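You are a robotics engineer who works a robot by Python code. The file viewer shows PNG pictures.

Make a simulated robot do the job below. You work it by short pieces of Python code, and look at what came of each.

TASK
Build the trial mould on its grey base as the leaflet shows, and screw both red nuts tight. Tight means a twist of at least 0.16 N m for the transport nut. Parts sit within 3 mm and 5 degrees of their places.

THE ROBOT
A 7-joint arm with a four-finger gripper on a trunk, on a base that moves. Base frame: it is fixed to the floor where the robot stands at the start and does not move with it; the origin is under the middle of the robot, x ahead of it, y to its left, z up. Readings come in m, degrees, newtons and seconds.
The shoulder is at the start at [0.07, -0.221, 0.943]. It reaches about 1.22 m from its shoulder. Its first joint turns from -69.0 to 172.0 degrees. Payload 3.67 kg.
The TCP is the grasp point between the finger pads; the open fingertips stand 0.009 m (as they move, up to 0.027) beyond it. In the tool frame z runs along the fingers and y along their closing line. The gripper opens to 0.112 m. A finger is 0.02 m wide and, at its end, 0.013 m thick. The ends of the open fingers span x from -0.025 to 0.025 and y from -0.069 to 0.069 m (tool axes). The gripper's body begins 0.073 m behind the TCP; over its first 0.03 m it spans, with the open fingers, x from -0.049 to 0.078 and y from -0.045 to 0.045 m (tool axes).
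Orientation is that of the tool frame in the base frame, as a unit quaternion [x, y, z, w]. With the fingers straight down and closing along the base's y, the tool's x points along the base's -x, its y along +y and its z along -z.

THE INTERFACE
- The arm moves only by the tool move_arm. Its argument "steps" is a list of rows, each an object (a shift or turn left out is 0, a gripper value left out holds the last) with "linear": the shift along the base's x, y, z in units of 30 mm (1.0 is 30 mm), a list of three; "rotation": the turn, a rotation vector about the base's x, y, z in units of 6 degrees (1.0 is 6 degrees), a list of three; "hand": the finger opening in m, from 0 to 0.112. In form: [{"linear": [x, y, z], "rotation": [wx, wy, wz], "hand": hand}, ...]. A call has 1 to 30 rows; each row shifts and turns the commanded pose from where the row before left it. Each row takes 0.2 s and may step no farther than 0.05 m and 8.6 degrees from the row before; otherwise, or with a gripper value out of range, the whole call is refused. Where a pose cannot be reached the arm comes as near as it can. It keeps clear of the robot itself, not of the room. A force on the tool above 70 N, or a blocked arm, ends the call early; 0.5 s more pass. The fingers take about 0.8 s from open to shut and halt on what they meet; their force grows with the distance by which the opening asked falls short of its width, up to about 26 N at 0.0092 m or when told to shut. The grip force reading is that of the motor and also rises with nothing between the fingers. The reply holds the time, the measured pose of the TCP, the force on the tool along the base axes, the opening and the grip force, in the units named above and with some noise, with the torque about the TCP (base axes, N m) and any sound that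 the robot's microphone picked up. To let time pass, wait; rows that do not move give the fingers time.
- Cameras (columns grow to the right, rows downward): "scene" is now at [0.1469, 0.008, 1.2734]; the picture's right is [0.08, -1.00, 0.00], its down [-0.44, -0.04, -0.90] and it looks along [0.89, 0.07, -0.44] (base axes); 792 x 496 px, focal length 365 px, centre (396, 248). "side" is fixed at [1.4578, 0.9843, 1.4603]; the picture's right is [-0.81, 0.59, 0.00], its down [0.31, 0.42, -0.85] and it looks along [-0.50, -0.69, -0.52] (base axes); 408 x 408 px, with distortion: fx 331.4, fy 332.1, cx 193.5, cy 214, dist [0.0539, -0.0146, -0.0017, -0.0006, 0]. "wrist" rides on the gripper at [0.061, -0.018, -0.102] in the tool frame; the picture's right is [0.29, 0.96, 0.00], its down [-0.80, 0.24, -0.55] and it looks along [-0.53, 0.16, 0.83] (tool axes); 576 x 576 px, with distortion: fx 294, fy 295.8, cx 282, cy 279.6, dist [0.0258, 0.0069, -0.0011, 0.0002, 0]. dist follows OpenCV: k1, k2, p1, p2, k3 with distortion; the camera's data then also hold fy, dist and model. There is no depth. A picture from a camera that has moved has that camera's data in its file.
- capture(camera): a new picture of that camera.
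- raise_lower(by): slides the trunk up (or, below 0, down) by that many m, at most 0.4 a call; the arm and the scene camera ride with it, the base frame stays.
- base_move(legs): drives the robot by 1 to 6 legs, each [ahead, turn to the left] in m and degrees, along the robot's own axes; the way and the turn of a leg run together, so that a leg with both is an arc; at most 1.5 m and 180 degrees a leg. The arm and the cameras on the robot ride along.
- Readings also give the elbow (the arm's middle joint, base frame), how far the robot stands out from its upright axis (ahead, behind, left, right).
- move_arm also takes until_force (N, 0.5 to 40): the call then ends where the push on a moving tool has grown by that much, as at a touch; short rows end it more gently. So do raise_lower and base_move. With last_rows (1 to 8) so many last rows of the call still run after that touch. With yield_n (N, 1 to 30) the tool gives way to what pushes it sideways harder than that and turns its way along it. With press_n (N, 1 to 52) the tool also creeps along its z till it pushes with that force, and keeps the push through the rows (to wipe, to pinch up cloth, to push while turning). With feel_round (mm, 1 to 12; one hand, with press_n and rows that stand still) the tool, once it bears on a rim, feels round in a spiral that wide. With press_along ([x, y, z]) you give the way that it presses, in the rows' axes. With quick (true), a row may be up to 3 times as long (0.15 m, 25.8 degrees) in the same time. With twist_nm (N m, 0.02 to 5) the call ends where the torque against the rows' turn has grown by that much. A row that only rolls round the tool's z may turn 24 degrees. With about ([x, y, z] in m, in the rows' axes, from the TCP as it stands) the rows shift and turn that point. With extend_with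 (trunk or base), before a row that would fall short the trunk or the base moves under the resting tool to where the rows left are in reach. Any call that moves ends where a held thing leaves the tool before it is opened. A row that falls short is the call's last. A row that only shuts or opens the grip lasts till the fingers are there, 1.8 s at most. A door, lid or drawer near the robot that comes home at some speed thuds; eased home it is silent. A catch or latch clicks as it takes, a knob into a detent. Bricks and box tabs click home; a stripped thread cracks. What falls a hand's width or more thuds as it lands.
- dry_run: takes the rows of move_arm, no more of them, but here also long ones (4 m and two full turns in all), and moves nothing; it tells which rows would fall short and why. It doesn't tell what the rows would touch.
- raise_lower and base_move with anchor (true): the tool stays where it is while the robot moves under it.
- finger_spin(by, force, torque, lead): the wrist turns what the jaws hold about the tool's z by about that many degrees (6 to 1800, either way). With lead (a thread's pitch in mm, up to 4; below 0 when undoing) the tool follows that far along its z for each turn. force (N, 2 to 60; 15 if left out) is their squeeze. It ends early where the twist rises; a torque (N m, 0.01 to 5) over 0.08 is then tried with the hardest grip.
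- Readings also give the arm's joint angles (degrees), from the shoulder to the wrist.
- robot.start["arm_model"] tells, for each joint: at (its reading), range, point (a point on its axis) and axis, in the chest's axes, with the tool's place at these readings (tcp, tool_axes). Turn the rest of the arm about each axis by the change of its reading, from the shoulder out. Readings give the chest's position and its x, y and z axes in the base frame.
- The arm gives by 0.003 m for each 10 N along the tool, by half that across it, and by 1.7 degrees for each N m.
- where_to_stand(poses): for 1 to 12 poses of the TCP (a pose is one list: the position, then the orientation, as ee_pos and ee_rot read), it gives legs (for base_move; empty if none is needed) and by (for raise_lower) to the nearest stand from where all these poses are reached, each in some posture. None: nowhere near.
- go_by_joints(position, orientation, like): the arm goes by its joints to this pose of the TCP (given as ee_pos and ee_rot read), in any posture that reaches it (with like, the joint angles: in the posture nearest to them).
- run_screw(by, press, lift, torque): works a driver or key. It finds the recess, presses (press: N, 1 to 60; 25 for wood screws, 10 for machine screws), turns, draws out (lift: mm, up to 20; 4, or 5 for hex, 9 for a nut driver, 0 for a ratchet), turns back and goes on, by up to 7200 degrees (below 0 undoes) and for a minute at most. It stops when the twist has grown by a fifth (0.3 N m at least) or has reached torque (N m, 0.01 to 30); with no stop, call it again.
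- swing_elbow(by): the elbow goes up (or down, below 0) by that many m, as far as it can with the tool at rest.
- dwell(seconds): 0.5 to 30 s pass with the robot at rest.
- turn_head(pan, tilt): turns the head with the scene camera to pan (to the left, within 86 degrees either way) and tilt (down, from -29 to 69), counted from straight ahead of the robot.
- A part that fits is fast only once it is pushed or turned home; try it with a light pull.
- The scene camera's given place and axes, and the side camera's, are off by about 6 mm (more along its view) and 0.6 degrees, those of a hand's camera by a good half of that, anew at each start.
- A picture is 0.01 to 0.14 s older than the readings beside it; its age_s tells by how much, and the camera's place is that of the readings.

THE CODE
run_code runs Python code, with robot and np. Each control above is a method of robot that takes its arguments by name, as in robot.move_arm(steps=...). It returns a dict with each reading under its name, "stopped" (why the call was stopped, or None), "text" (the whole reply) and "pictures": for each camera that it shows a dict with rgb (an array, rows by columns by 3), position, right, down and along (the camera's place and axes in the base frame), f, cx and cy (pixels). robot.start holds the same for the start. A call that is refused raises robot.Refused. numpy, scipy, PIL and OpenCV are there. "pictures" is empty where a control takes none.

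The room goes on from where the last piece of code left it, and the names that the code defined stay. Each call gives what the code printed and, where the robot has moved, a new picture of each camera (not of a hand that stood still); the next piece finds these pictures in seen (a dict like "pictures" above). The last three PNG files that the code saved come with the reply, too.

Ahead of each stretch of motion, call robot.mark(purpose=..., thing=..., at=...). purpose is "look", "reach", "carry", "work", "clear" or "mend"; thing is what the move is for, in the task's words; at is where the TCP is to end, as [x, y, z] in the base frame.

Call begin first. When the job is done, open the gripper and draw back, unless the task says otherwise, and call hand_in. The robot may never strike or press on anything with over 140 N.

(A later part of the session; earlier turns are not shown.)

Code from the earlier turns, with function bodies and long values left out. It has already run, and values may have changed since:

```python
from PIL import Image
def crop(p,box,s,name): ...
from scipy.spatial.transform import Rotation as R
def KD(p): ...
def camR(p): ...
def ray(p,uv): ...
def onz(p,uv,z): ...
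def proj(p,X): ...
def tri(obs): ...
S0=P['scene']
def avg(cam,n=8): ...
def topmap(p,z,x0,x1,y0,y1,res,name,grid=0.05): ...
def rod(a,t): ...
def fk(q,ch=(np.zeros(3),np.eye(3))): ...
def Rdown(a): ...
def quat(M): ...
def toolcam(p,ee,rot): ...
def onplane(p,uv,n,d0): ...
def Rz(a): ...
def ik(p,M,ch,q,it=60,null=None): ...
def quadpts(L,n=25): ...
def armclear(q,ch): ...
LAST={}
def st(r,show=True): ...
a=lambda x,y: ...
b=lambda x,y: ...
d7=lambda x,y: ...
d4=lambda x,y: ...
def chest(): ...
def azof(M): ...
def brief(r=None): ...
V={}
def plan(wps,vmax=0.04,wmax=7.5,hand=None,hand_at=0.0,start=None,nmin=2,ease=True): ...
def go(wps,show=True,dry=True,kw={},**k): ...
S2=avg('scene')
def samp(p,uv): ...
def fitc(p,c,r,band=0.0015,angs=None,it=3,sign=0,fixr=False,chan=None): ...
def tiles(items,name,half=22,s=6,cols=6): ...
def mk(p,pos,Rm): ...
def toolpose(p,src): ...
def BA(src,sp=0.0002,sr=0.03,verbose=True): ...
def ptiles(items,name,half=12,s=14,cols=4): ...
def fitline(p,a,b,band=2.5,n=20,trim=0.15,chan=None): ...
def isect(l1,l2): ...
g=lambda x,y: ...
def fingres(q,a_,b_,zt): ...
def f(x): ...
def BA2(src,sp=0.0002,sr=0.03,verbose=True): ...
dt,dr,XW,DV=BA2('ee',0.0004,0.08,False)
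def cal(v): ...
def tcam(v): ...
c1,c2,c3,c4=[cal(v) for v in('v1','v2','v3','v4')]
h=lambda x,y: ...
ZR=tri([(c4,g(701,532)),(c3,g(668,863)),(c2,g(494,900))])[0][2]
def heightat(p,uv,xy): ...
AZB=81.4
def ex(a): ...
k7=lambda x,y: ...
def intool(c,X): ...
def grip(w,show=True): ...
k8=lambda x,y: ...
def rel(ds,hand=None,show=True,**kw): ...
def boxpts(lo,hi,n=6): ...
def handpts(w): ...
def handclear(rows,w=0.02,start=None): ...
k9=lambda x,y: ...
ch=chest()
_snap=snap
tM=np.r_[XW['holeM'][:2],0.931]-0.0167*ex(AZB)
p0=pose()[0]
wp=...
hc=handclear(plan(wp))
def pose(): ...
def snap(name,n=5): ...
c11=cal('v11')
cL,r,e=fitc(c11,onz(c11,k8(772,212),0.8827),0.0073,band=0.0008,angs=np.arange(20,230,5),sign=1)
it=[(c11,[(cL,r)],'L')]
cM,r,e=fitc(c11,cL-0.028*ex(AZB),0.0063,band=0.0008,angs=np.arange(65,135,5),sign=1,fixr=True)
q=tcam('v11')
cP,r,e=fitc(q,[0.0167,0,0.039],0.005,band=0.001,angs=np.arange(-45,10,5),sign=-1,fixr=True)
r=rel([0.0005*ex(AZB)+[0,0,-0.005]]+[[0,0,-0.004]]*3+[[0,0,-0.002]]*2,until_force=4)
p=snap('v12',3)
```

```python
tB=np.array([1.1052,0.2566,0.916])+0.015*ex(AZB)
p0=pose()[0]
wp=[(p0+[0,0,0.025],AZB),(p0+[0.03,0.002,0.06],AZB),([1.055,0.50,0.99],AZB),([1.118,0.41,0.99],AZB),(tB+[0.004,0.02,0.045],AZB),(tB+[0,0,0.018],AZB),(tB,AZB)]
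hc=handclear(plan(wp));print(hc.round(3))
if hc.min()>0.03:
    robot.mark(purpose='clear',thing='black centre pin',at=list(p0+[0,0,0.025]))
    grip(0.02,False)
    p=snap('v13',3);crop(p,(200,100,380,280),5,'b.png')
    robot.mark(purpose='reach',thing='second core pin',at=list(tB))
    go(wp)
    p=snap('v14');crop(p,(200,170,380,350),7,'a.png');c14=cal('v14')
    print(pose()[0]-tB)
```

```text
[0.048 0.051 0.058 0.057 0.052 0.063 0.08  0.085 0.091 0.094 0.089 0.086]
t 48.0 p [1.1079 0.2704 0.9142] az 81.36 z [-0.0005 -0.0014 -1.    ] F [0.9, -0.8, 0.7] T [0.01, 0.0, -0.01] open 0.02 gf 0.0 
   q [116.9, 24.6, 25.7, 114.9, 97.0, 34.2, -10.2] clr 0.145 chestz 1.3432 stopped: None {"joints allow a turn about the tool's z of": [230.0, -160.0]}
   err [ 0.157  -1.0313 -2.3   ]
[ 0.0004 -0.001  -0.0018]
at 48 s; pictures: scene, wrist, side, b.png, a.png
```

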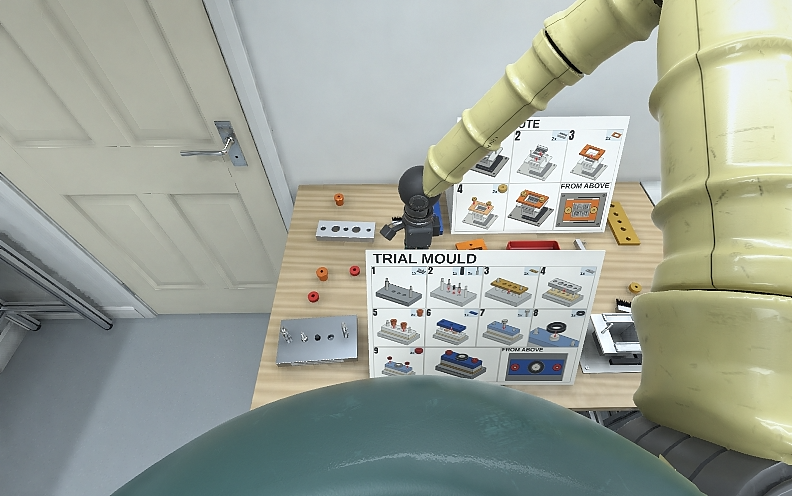

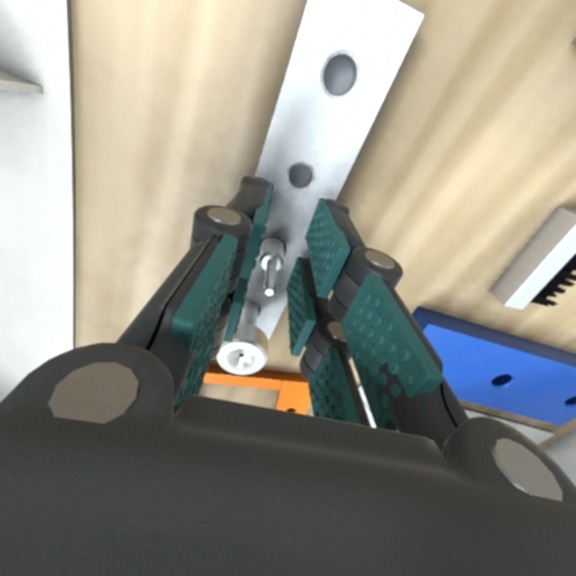

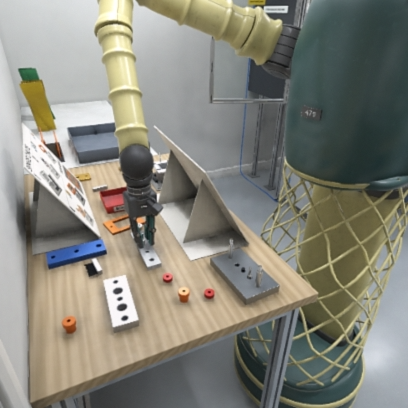

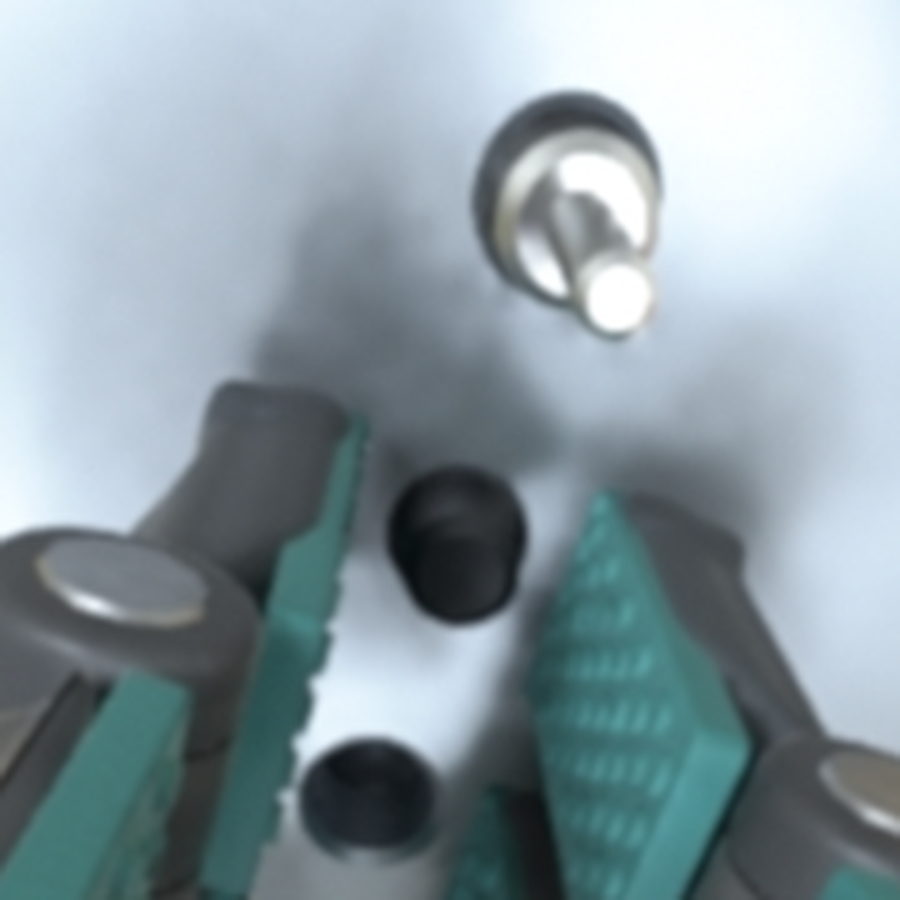

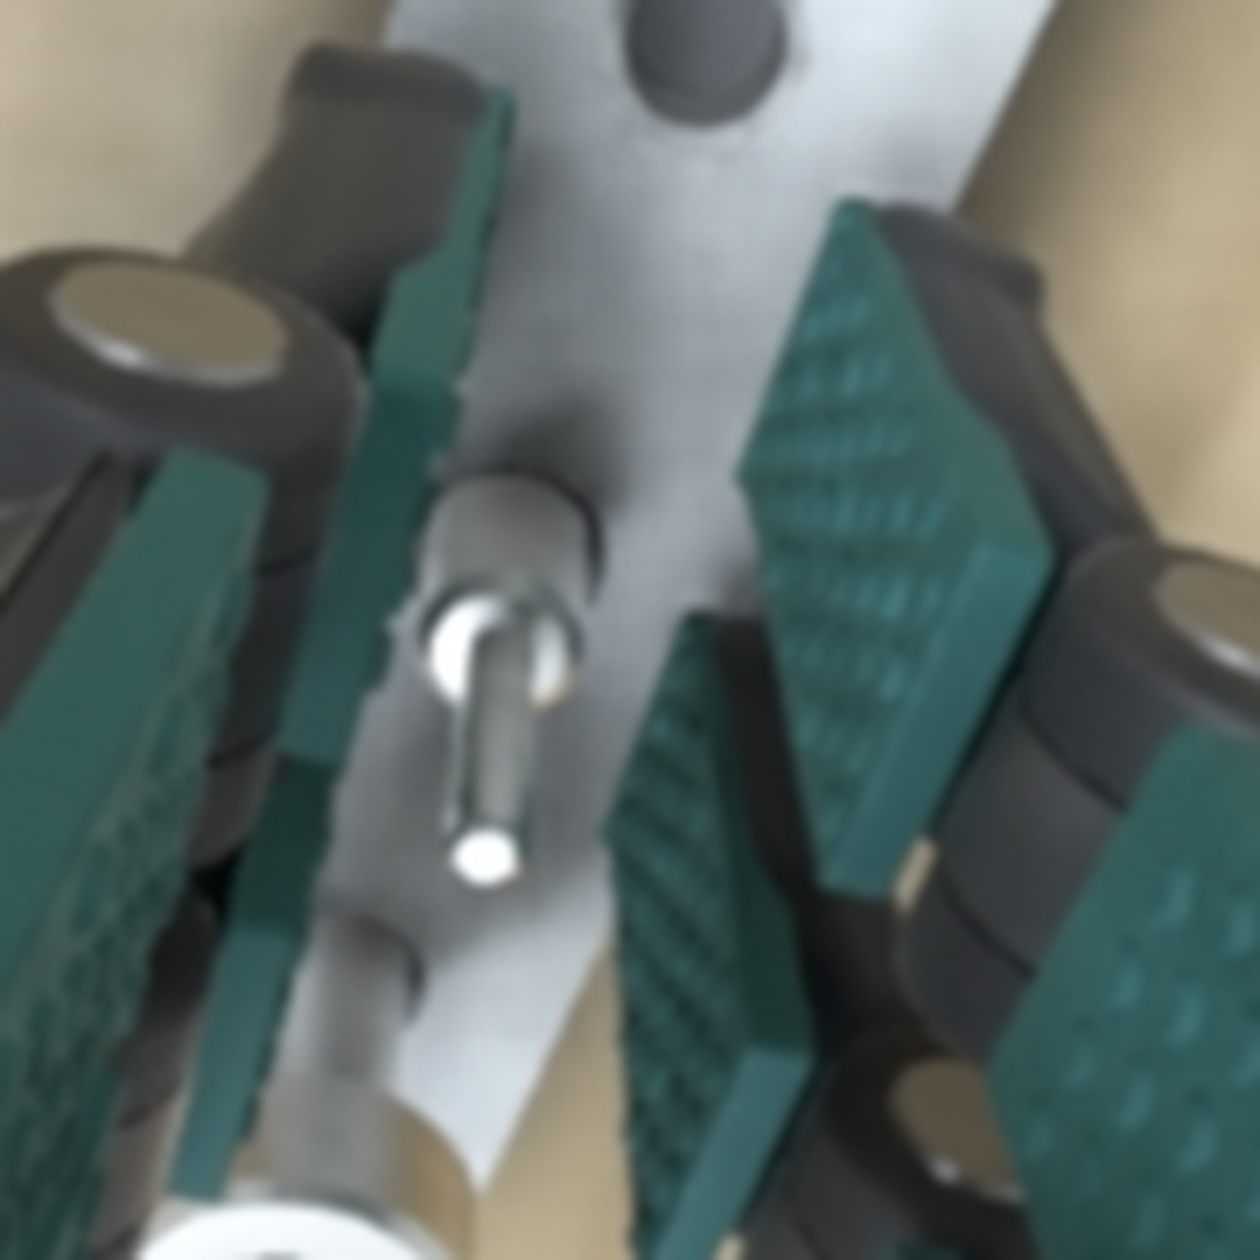

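```python
ka=lambda x,y:np.array([200+x/7-.5,170+y/7-.5])
cs={}
for k,uv,r in[('A',(339,74),0.0065),('K',(300,175),0.0055)]:
    c,r,e=fitc(c14,onz(c14,uv,ZR-0.0005),r,band=0.0012,sign=1);cs[k]=c;print(k,c,r,e,intool(c14,c))
print('AK',np.linalg.norm(cs['A']-cs['K']),'B pred',intool(c14,2*cs['K']-cs['A']))
print('top',intool(c14,onz(c14,ka(485,856),0.910)),'shoulder',intool(c14,onz(c14,ka(498,655),0.886)))
c13=cal('v13')
for k,r,an in[('holeL',0.0073,np.arange(20,220,5)),('holeM',0.0063,np.arange(-10,170,5)),('holeR',0.0073,np.arange(20,160,5))]:
    c,r,e=fitc(c13,XW[k],r,band=0.0012,angs=an,sign=1,fixr=True);print(k,c,r,e,intool(c13,c))
```

```text
A [1.1221 0.3363 0.8716] 0.006475994656563507 0.015555541244665922 [0.0673 0.0042 0.0425]
K [1.1135 0.2971 0.8716] 0.005475667890428675 0.03762454080119028 [0.0273 0.0016 0.0426]
AK 0.040058566079515086 B pred [-0.0127 -0.001   0.0427]
top [-0.0135 -0.0008  0.0042] shoulder [-0.0134 -0.0009  0.0282]
holeL [0.9639 0.5573 0.8824] 0.0073 0.02586097006662439 [0.0449 0.0002 0.0293]
holeM [0.9596 0.5294 0.8828] 0.0063 0.04064470383712641 [0.0167 0.0002 0.0288]
holeR [0.9553 0.5015 0.8832] 0.0073 0.03956269947017271 [-0.0115  0.0002  0.0282]
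at 48 s; pictures: none, as the robot has not moved
```

```python
r=st(robot.move_arm(steps=[{'linear':[-0.0008/0.03,0,0.001/0.03],'hand':0.0},{'hand':0.0},{}]),False);brief()
tR=np.array([0.9553,0.5015,0.946])+0.0133*ex(AZB)
p0=pose()[0]
wp=[(p0+[0,0,0.022],AZB),(p0+[0.004,0.025,0.06],AZB),([1.115,0.41,0.995],AZB),([1.05,0.50,0.995],AZB),(tR+[0.015,0,0.025],AZB),(tR,AZB)]
hc=handclear(plan(wp));print(hc.round(3))
if 0.003<LAST['opening']<0.007 and hc.min()>0.03:
    robot.mark(purpose='carry',thing='second core pin',at=list(tR-[0,0,0.024]))
    go(wp)
    p=snap('v15');crop(p,(200,60,380,310),5,'b.png');c15=cal('v15')
    c,r,e=fitc(c15,XW['holeL'],0.0073,band=0.002,angs=np.arange(60,260,5),sign=1,it=4);print(c,r,e,intool(c15,c),'R pred',intool(c15,c-0.056*ex(AZB)))
    tiles([(c15,[(c,r)],'L'),(c15,[(c-0.056*ex(AZB),r)],'R')],'a.png',half=35,s=6)
```

```text
t 48.7 p [1.1073 0.2712 0.9151] az 81.38 z [-0.0008 -0.0013 -1.    ] F [0.4, -0.7, 0.3] T [-0.01, -0.02, 0.02] open 0.0053 gf 23.5 
   q [117.0, 24.6, 25.7, 115.1, 96.9, 34.2, -10.1] clr 0.144 chestz 1.3432 stopped: None {'mean force': [0.28, 0.01, 0.12], "joints allow a turn about the tool's z of": [230.0, -160.0]}
[0.089 0.093 0.092 0.085 0.08  0.071 0.051 0.052 0.056 0.056 0.053 0.051]
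t 51.7 p [0.9559 0.5144 0.9463] az 81.31 z [-0.0004 -0.0014 -1.    ] F [-0.7, 0.3, -0.3] T [-0.01, 0.03, 0.01] open 0.0053 gf 24.0 
   q [121.3, -3.8, 36.8, 125.0, 92.4, 29.1, 29.1] clr 0.122 chestz 1.3431 stopped: None {"joints allow a turn about the tool's z of": [150.0, -200.0]}
   err [-2.3888 -0.8505  0.    ]
[0.9632 0.5567 0.8824] 0.007360520044259506 0.027312127156867323 [0.0431 0.0009 0.0638] R pred [-0.0129  0.001   0.0639]
at 52 s; pictures: scene, wrist, side, b.png, a.png
```

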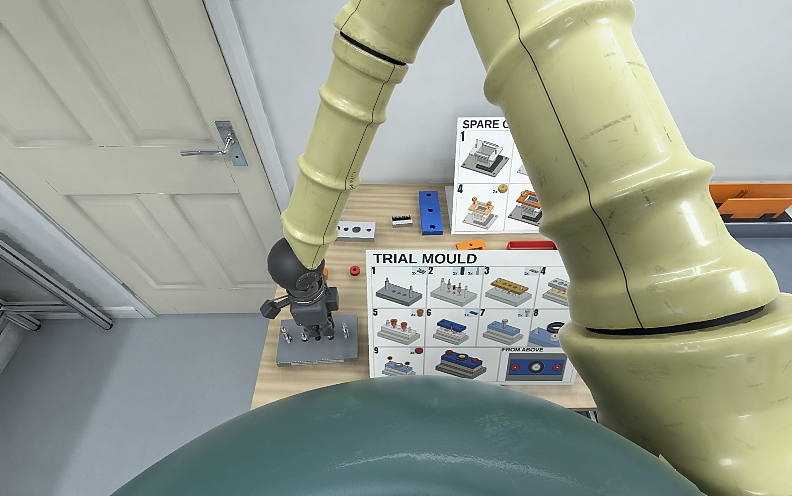

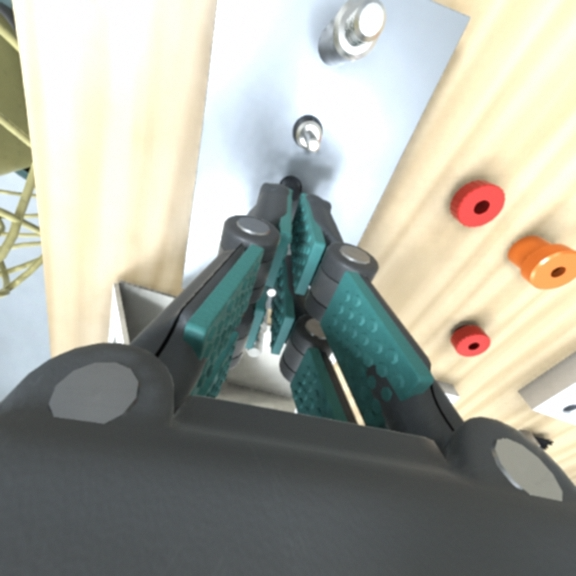

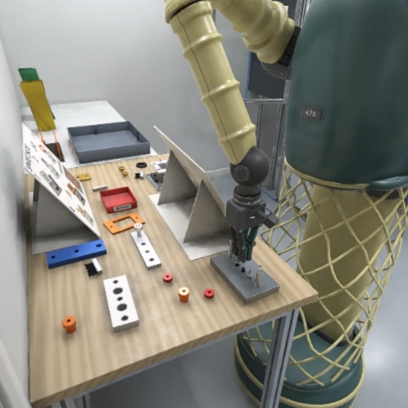

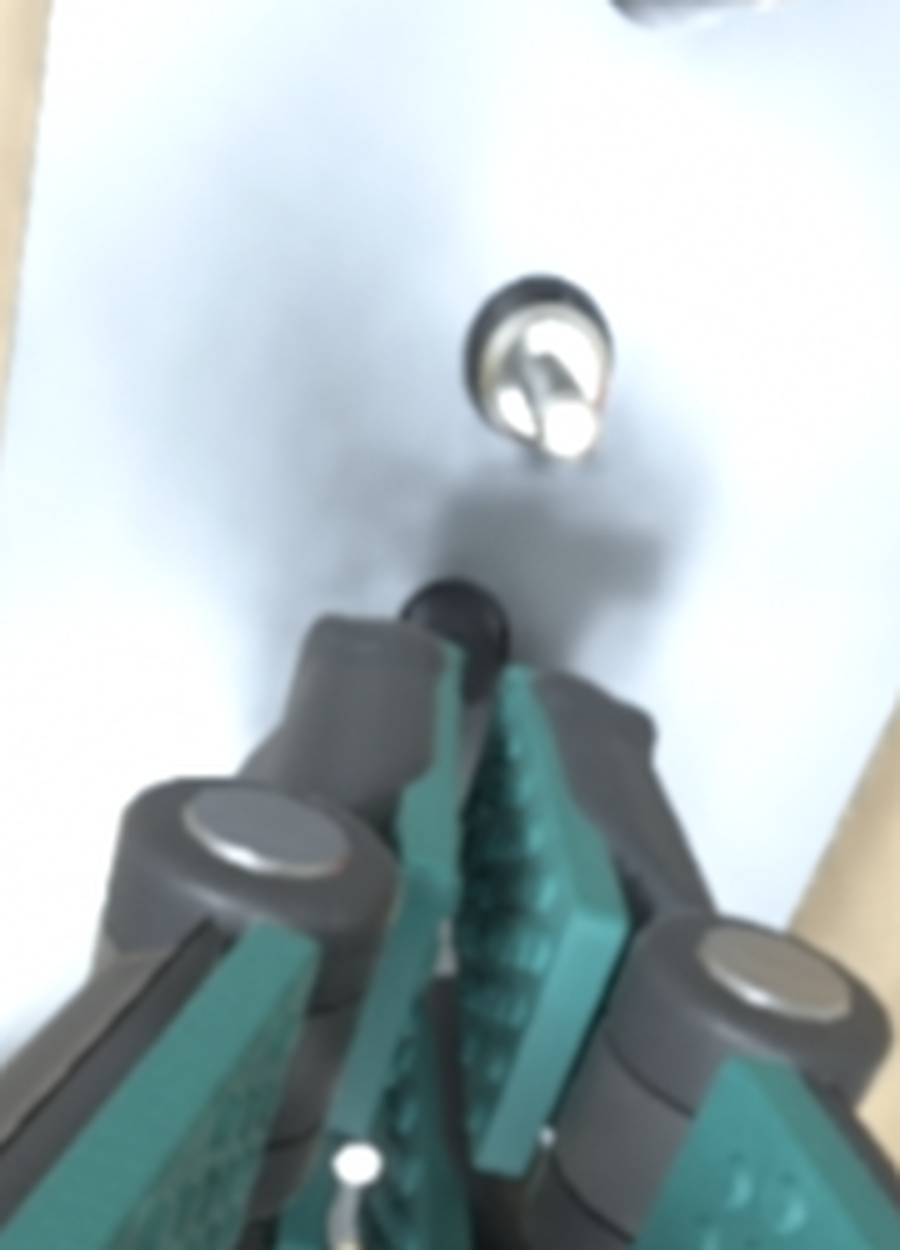

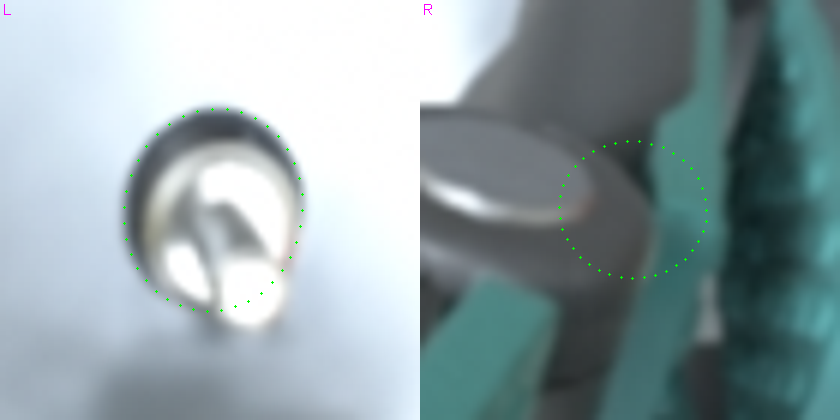

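```python
r=rel([0.0002*ex(AZB)+0.0010*ex(AZB-90)+[0,0,-0.004]]+[[0,0,-0.004]]*3+[[0,0,-0.002]]*6,until_force=5)
p=snap('v16',3);print(pose()[0])
bb=lambda x,y:(570+x/7-.5,180+y/7-.5); c5x=lambda x,y:(380+x/5-.5,100+y/5-.5)
for k,u,v in[('near',bb(408,411),c5x(811,664)),('mid',bb(349,289),c5x(808,619)),('far',bb(297,181),c5x(804,582)),('cNR',bb(497,446),c5x(869,682)),('cNL',bb(342,447),c5x(757,672)),('L2BR',bb(243,366),c5x(708,641))]:
    X,e=tri([(S2,u),(S0,v)]);print(k,X,e,'u,v',round(0.975*X[0]-0.222*X[1],4),round(0.222*X[0]+0.975*X[1],4),onz(S2,u,0.875))
print('L2 TR',onz(S2,(631.5,116),1.128),'L2 TL',onz(S2,(457.5,117),1.128),'L1 TR',onz(S2,(605,250),1.128))
crop(S2,(600,195,645,250),20,'a.png')
```

```text
t 54.4 p [0.9581 0.5142 0.9209] az 81.40 z [ 0.0009 -0.0004 -1.    ] F [0.2, -0.3, 1.1] T [-0.01, 0.01, 0.01] open 0.0053 gf 23.3 
   q [118.9, -5.1, 35.2, 123.6, 88.8, 28.1, 31.9] clr 0.110 chestz 1.343 stopped: stopped in row 10: the force on the tool changed by as much as was asked; the commanded pose now lies on the row's line, as far along as the tool got {"joints allow a turn about the tool's z of": [140.0, -200.0], 'stopped in row 10': "the force on the tool changed by as much as was asked; the commanded pose now lies on the row's line, as far along as the tool got"}
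[0.9581 0.5142 0.9209]
near [ 1.0756 -0.3075  0.8788] [0.0, 0.0] u,v 1.117 -0.061 [ 1.078  -0.3113  0.875 ]
mid [ 1.1357 -0.3213  0.8806] [0.0003, 0.0003] u,v 1.1787 -0.0612 [ 1.1395 -0.3266  0.875 ]
far [ 1.1929 -0.3343  0.8816] [0.0001, 0.0001] u,v 1.2373 -0.0611 [ 1.1981 -0.3412  0.875 ]
cNR [ 1.0532 -0.3307  0.8788] [0.0005, 0.0005] u,v 1.1002 -0.0887 [ 1.0551 -0.3339  0.875 ]
cNL [ 1.0681 -0.277   0.8756] [0.0011, 0.0011] u,v 1.1029 -0.033 [ 1.0679 -0.2761  0.875 ]
L2BR [ 1.1125 -0.262   0.8751] [0.0001, 0.0001] u,v 1.1428 -0.0085 [ 1.1126 -0.2623  0.875 ]
L2 TR [ 1.2633 -0.3053  1.128 ] L2 TL [1.3544 0.1117 1.128 ] L1 TR [ 0.9056 -0.0066  1.128 ]
at 54 s; pictures: scene, wrist, side, a.png
```

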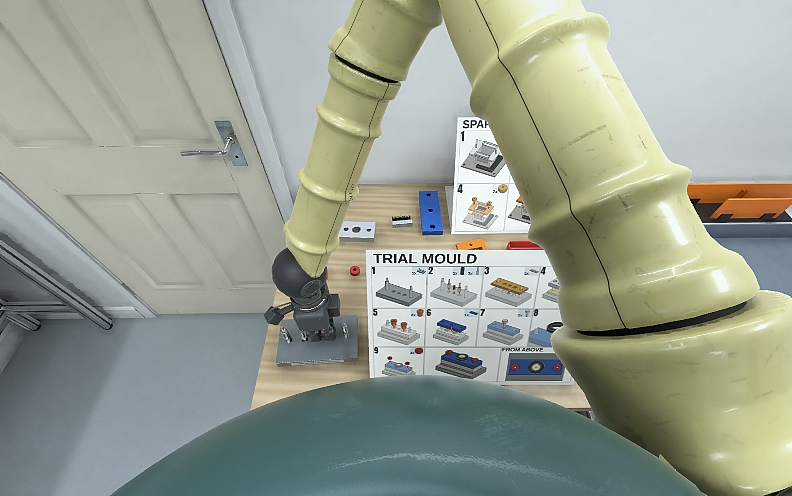

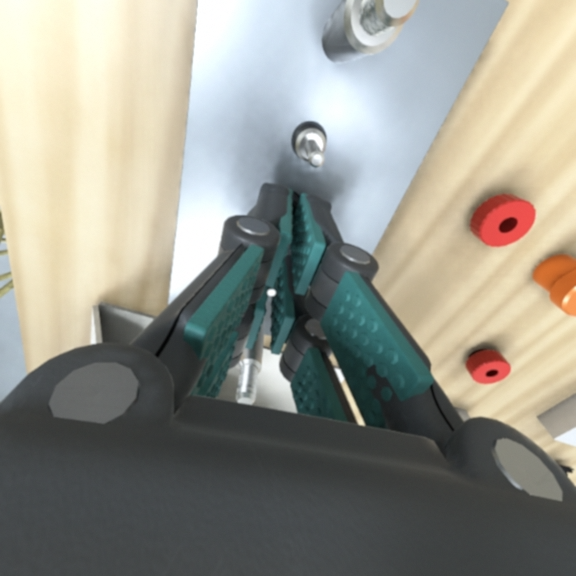

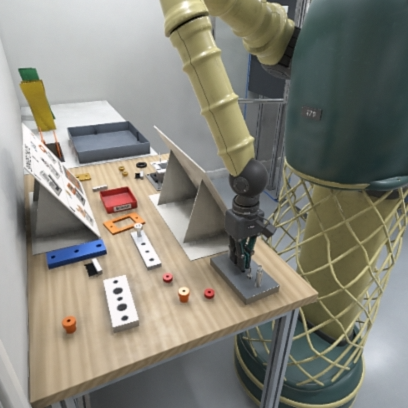

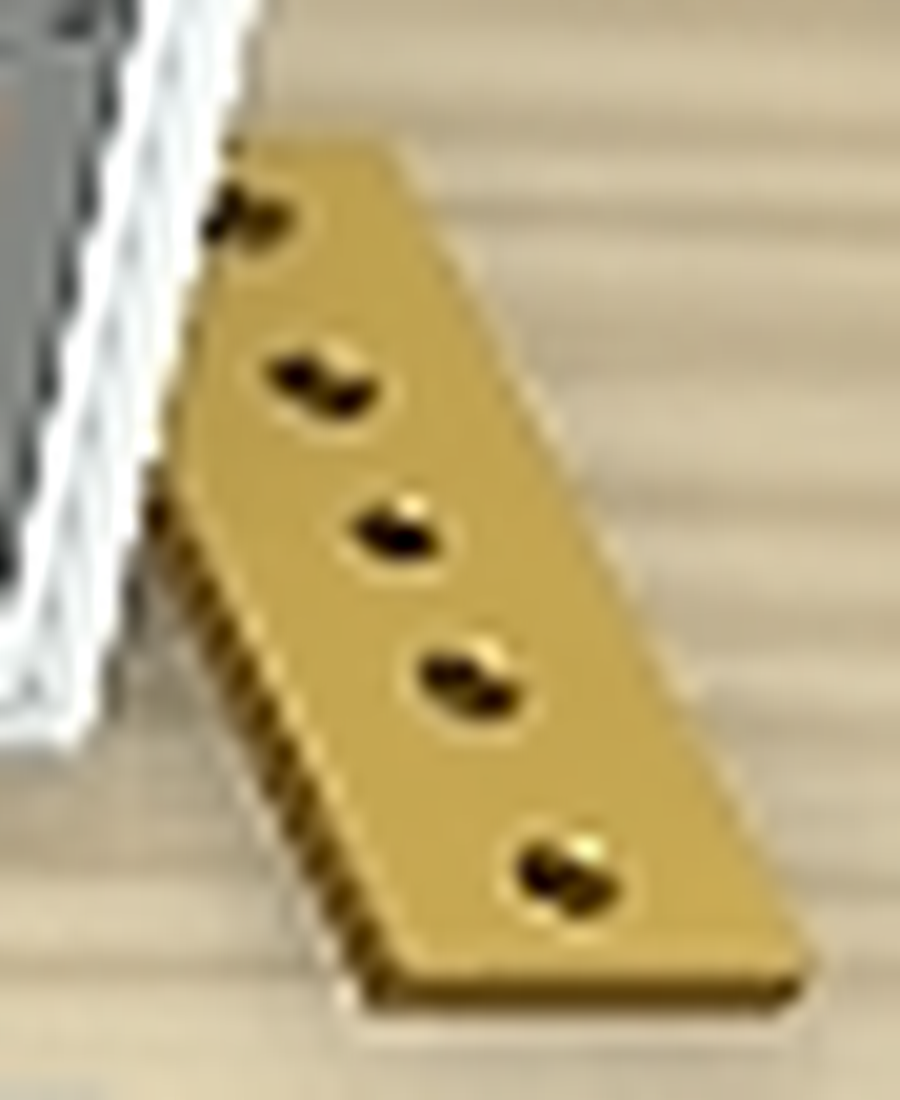

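```python
def uv2(u,v,z): return np.array([0.975*u+0.222*v,-0.222*u+0.975*v,z])/np.array([0.99991,0.99991,1])
def UV(X): return np.array([0.975*X[0]-0.222*X[1],0.222*X[0]+0.975*X[1],X[2]])
a1,a2=onz(c4,g(923,560),0.879),onz(c4,g(1074,616),0.879);print('white width',np.linalg.norm(a1-a2))
p0=pose()[0]
wp=[(p0+[0,0,0.028],AZB),(p0+[0.03,0.002,0.065],83),([1.06,0.49,1.01],90),([1.125,0.37,1.04],103),(uv2(1.06,0.25,1.06),135),(uv2(1.07,0.03,1.04),158),(uv2(1.11,-0.075,0.975),167)]
rows=plan(wp,vmax=0.042);print(len(rows),handclear(rows,0.07).round(3))
print(robot.dry_run(steps=rows[:30])['text'])
def drylong(wps):
    p,M=pose();rows=[]
    for q,a in wps:
        M2=Rdown(a) if np.isscalar(a) else a;rows.append({'linear':list((np.array(q)-p)/0.03),'rotation':list(np.degrees(R.from_matrix(M2@M.T).as_rotvec())/6)});p=np.array(q);M=M2
    return robot.dry_run(steps=rows)['text']
print(drylong(wp+[(uv2(1.18,-0.063,0.885),167)]))
print(drylong(wp+[(uv2(1.20,-0.063,0.885),169)]))
```

```text
white width 0.05363932312214234
26 [0.051 0.053 0.059 0.05  0.044 0.057 0.069 0.075 0.075 0.079 0.084 0.089 0.092 0.096 0.099 0.102 0.105 0.106 0.108 0.116 0.115 0.111 0.099 0.08  0.063 0.056]
every row is in reach
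every row is in reach
would fall short: row 8 (row 8: joint 7 at its end (1 is at the shoulder); short by 0.005 m and 0.0 degrees; another posture of the arm reaches the last pose; with extend_with the robot looks for a place from which the rows are in reach)
at 54 s; pictures: scene, wrist, side
```

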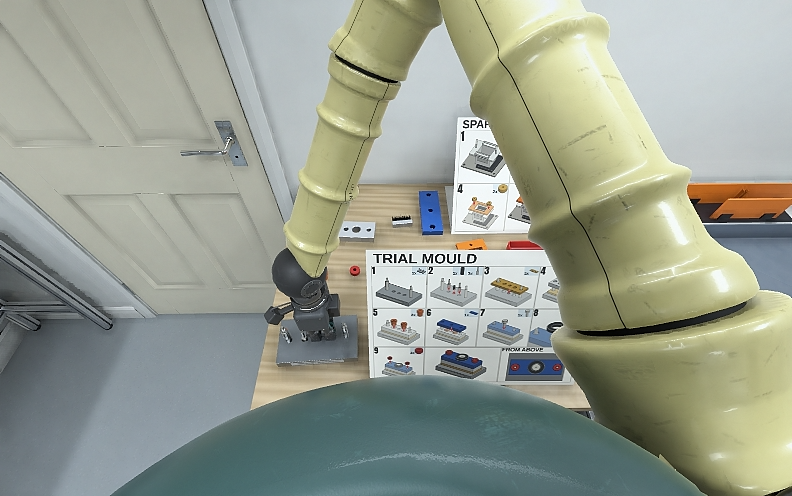

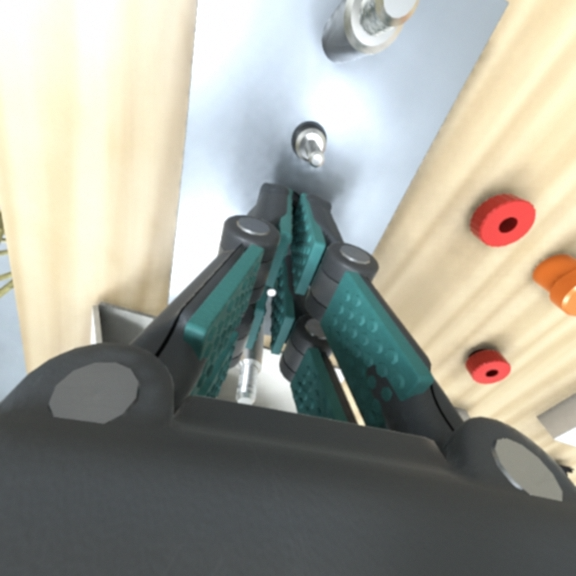

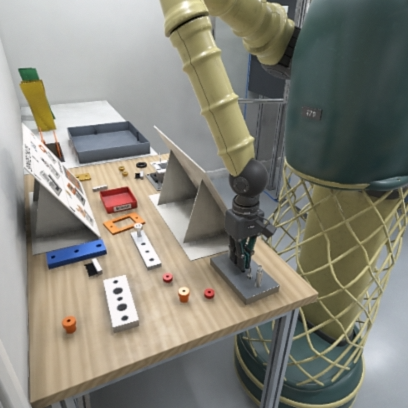

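```python
robot.mark(purpose='clear',thing='second core pin',at=list(p0+[0,0,0.028]))
grip(0.02,False)
p=snap('v17',3);crop(p,(200,100,380,420),4,'b.png')
robot.mark(purpose='reach',thing='brass plate',at=list(uv2(1.175,-0.063,0.885)))
go(wp,vmax=0.042,hand=0.066,hand_at=0.4)
p=snap('v18');crop(p,(0,0,576,440),2.4,'a.png');c18=cal('v18')
```

```text
t 60.7 p [ 1.0655 -0.3236  0.9729] az 166.67 z [-0.0014  0.0042 -1.    ] F [0.2, 0.3, 0.0] T [-0.04, -0.03, -0.03] open 0.0659 gf 0.0 
   q [141.2, 81.2, 16.1, 90.6, 96.1, 67.2, -163.8] clr 0.207 chestz 1.3454 stopped: None {"joints allow a turn about the tool's z of": [360.0, 0.0]}
   err [ 0.0041 -4.1262 -1.7   ]
at 61 s; pictures: scene, wrist, side, b.png, a.png
```

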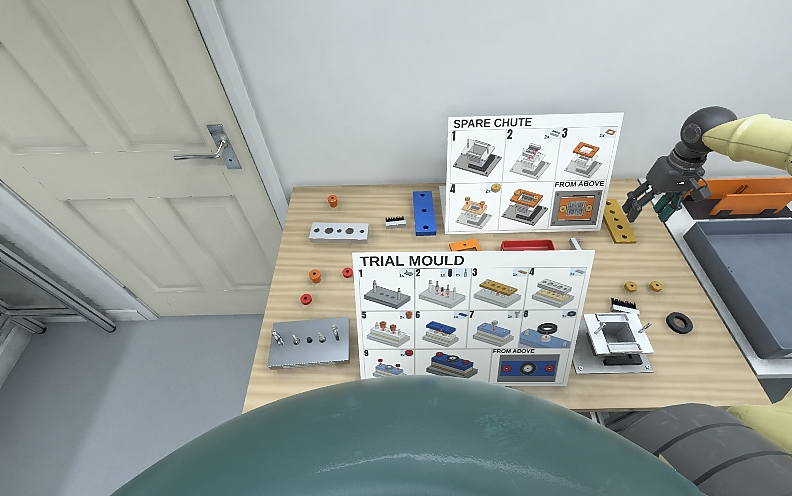

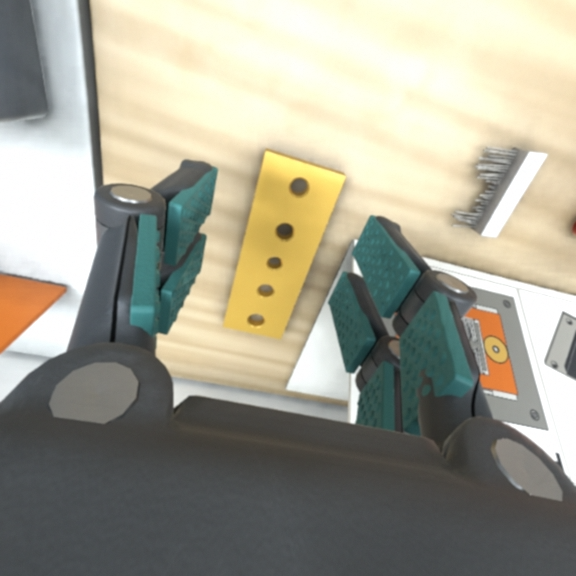

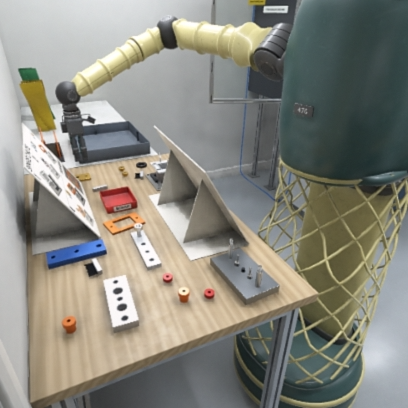

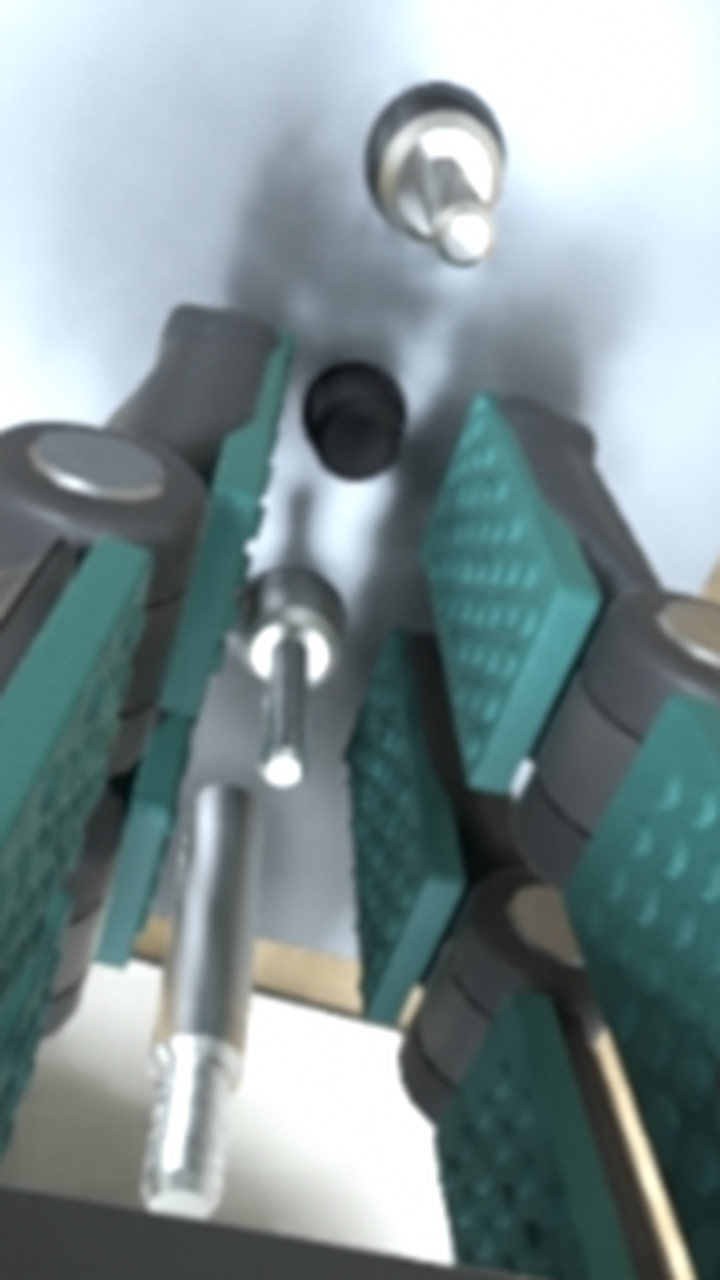

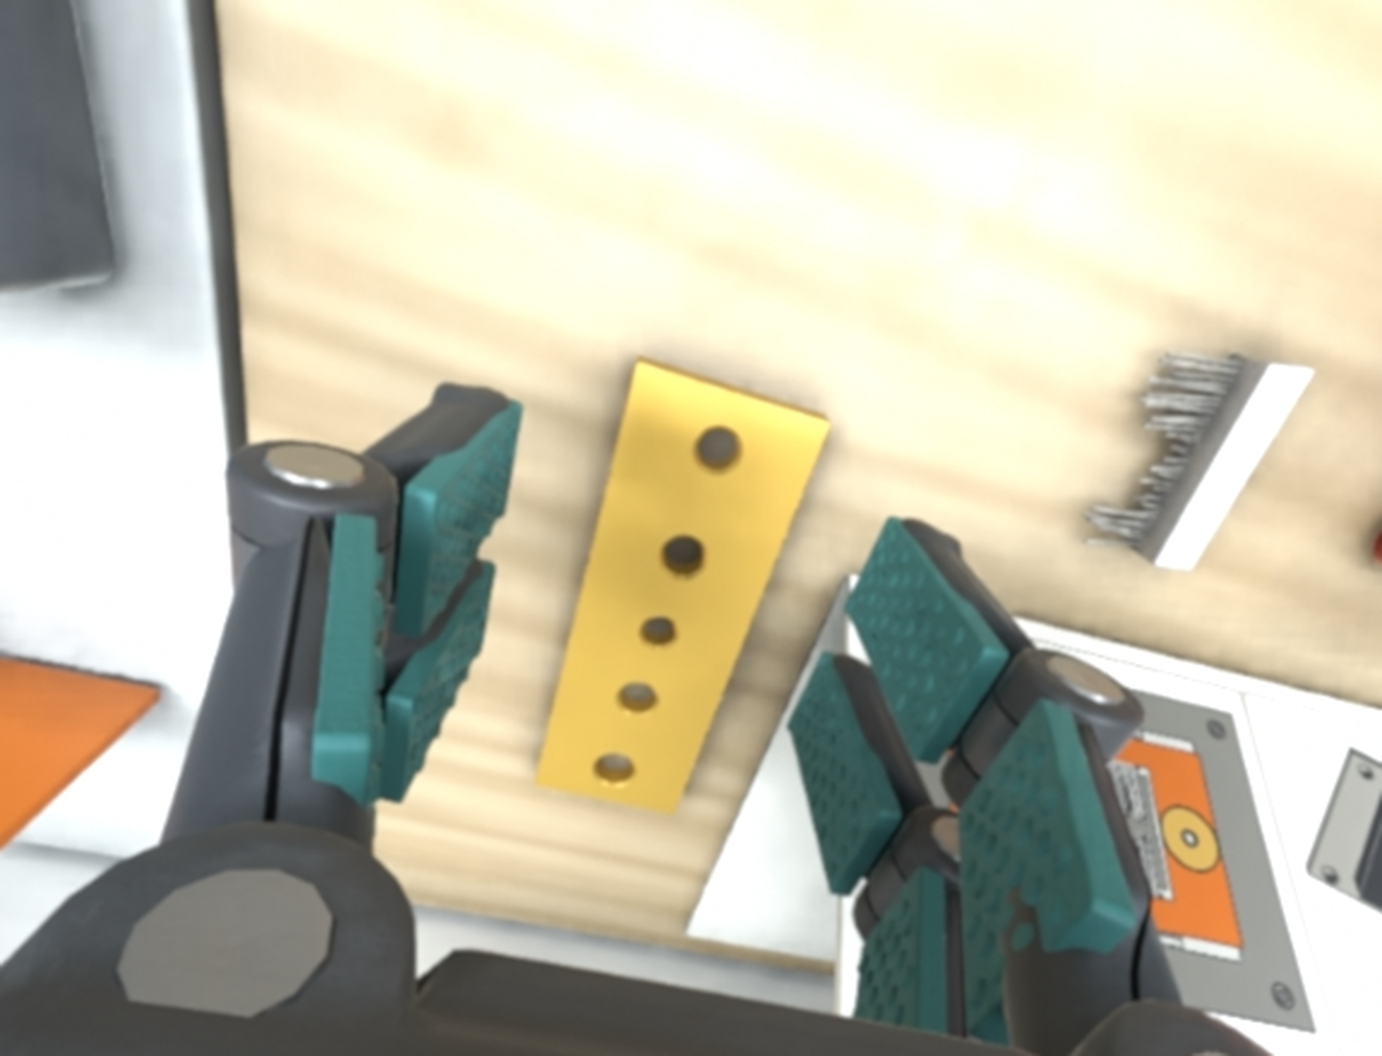

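```python
print(LAST['text']);print(fk(LAST['joint angles'],chest())[0])
ZB=0.869;it=[];BH=[]
for uv in[(717,447),(683,555),(658,631),(637,697),(613,769)]:
    c,r,e=fitc(c18,onz(c18,g(*uv),ZB),0.007,band=0.002,sign=1,chan=[1,1,-0.5]);print(c,UV(c),r,e);it.append((c18,[(c,r)],''));BH.append(c)
print(np.linalg.norm(np.diff(BH,axis=0),axis=1),np.linalg.norm(BH[0]-BH[-1]))
tiles(it,'a.png',half=16,s=8)
cn=[g(637,364),g(829,423),g(674,813),g(534,783)]
ls=[fitline(V['v18'],cn[i],cn[(i+1)%4],chan=[1,0.5,-1.5]) for i in range(4)]
BC=np.array([onz(c18,isect(ls[i-1],ls[i]),ZB) for i in range(4)]);print([UV(x) for x in BC])
print('L2 foot',UV(onz(c18,g(847,577),0.861)),UV(onz(c18,g(687,931),0.861)))
print('L2 edge',[UV(onplane(c18,g(*uv),(0.222,0.975,0),UV(onz(c18,g(687,931),0.861))[1])) for uv in[(852,577),(841,900),(838,1010)]])
```

```text
time_s: 60.7
ee_pos: [1.0657, -0.3237, 0.9733]
ee_rot: [0.116, 0.993, 0.002, -0.001]
ft_force: [0.2, 0.3, 0.0]
wrist_torque: [-0.04, -0.03, -0.03]
opening: 0.0659
gripper_force: 0.0
joint angles: [141.2, 81.2, 16.1, 90.6, 96.1, 67.2, -163.8]
elbow: [0.6227, -0.281, 1.3903]
joints allow a turn about the tool's z of: [360.0, 0.0]
trunk travel left (down, up): [-0.791, 0.049]
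robot x, y, heading: [0.4767, 0.4573, -0.5]
stands out: [0.65, 0.28, 0.301, 0.853]
chest position: [0.4782, 0.4258, 1.3454]
chest axes: [[0.9999, -0.0147, -0.0002], [0.0147, 0.9997, 0.0218], [-0.0001, -0.0218, 0.9998]]
head pan, tilt: [-12.1, 51.9]
[ 1.0655 -0.3235  0.9727]
[ 1.0616 -0.3111  0.869 ] [ 1.1041 -0.0677  0.869 ] 0.006078949204328953 0.10391228520109018
[ 1.0947 -0.3191  0.869 ] [ 1.1382 -0.0681  0.869 ] 0.006461589249081314 0.06142932010840638
[ 1.1221 -0.3256  0.869 ] [ 1.1663 -0.0683  0.869 ] 0.0054290037455515736 0.1326783236047504
[ 1.1494 -0.3318  0.869 ] [ 1.1944 -0.0683  0.869 ] 0.006394596110548987 0.07412914341482049
[ 1.1826 -0.3396  0.869 ] [ 1.2284 -0.0686  0.869 ] 0.007187525464291272 0.08586641280822427
[0.0341 0.0281 0.0281 0.0341] 0.12431428842138353
[array([ 1.0886, -0.0953,  0.869 ]), array([ 1.0886, -0.04  ,  0.869 ]), array([ 1.2458, -0.0406,  0.869 ]), array([ 1.2454, -0.0962,  0.869 ])]
L2 foot [ 1.1341 -0.0133  0.861 ] [ 1.3238 -0.0117  0.861 ]
L2 edge [array([ 1.1337, -0.0117,  0.8608]), array([ 1.1854, -0.0117,  0.9496]), array([ 1.1983, -0.0117,  0.9721])]
at 61 s; pictures: a.png
```

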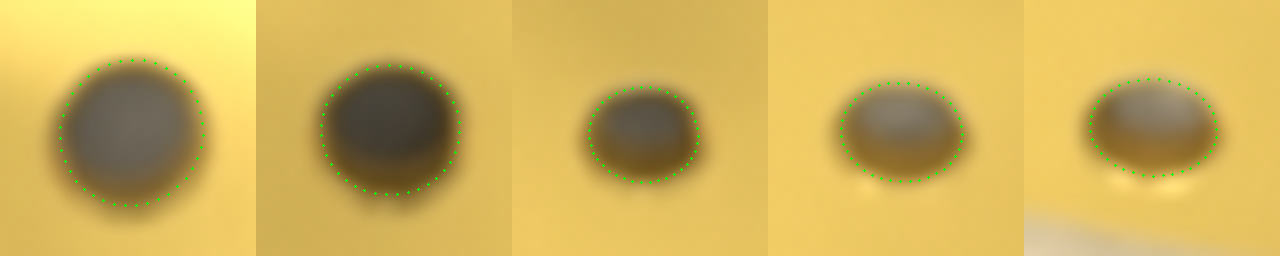

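```python
r=st(robot.dwell(seconds=0.5),False);print(r['text'])
p=snap('v19');c19=cal('v19');print(p['position'],V['v18']['position'])
it=[];BH2=[]
for c0,r0 in zip(BH,(0.006,0.0064,0.0054,0.0064,0.0072)):
    c,r,e=fitc(c19,c0,r0,band=0.002,sign=1,chan=[1,1,-0.5]);print(c,UV(c),r,e);it.append((c19,[(c,r)],''));BH2.append(c)
im=topmap(c19,ZB,1.03,1.22,-0.38,-0.25,0.0002,'a.png',grid=0)
D1=avg('side',3);Image.fromarray(np.hstack([D1['rgb'][150:,200:],seen['side']['rgb'][150:,200:]])).resize((1248,774),Image.LANCZOS).save('b.png')
```

```text
time_s: 61.2
ee_pos: [1.0667, -0.3218, 0.9749]
ee_rot: [0.111, 0.994, 0.001, 0.002]
ft_force: [0.6, 0.0, 0.5]
mean force: [-0.21, 0.39, 0.23]
wrist_torque: [0.0, 0.01, 0.0]
opening: 0.0659
gripper_force: 0.0
joint angles: [142.0, 81.4, 16.0, 91.4, 95.3, 67.6, -163.4]
elbow: [0.6204, -0.28, 1.3919]
trunk travel left (down, up): [-0.791, 0.049]
robot x, y, heading: [0.4768, 0.4572, -0.5]
stands out: [0.651, 0.28, 0.301, 0.854]
chest position: [0.4777, 0.4233, 1.3457]
chest axes: [[0.9999, -0.0144, -0.0001], [0.0144, 0.9996, 0.0245], [-0.0002, -0.0245, 0.9997]]
head pan, tilt: [-12.1, 51.9]
[ 1.0047 -0.3252  1.0768] [ 1.0032 -0.327   1.0752]
[ 1.0607 -0.3115  0.869 ] [ 1.1034 -0.0682  0.869 ] 0.005969019407075965 0.09629330944100165
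[ 1.0939 -0.3191  0.869 ] [ 1.1374 -0.0682  0.869 ] 0.0064998096089861 0.08555390038784061
[ 1.121  -0.3254  0.869 ] [ 1.1652 -0.0684  0.869 ] 0.005499274102843106 0.09981139698176336
[ 1.1482 -0.3318  0.869 ] [ 1.1932 -0.0686  0.869 ] 0.006407608020656003 0.13886015147074413
[ 1.1813 -0.3393  0.869 ] [ 1.2271 -0.0686  0.869 ] 0.0072120436155708135 0.14681484982805526
at 61 s; pictures: scene, wrist, side, a.png, b.png
```

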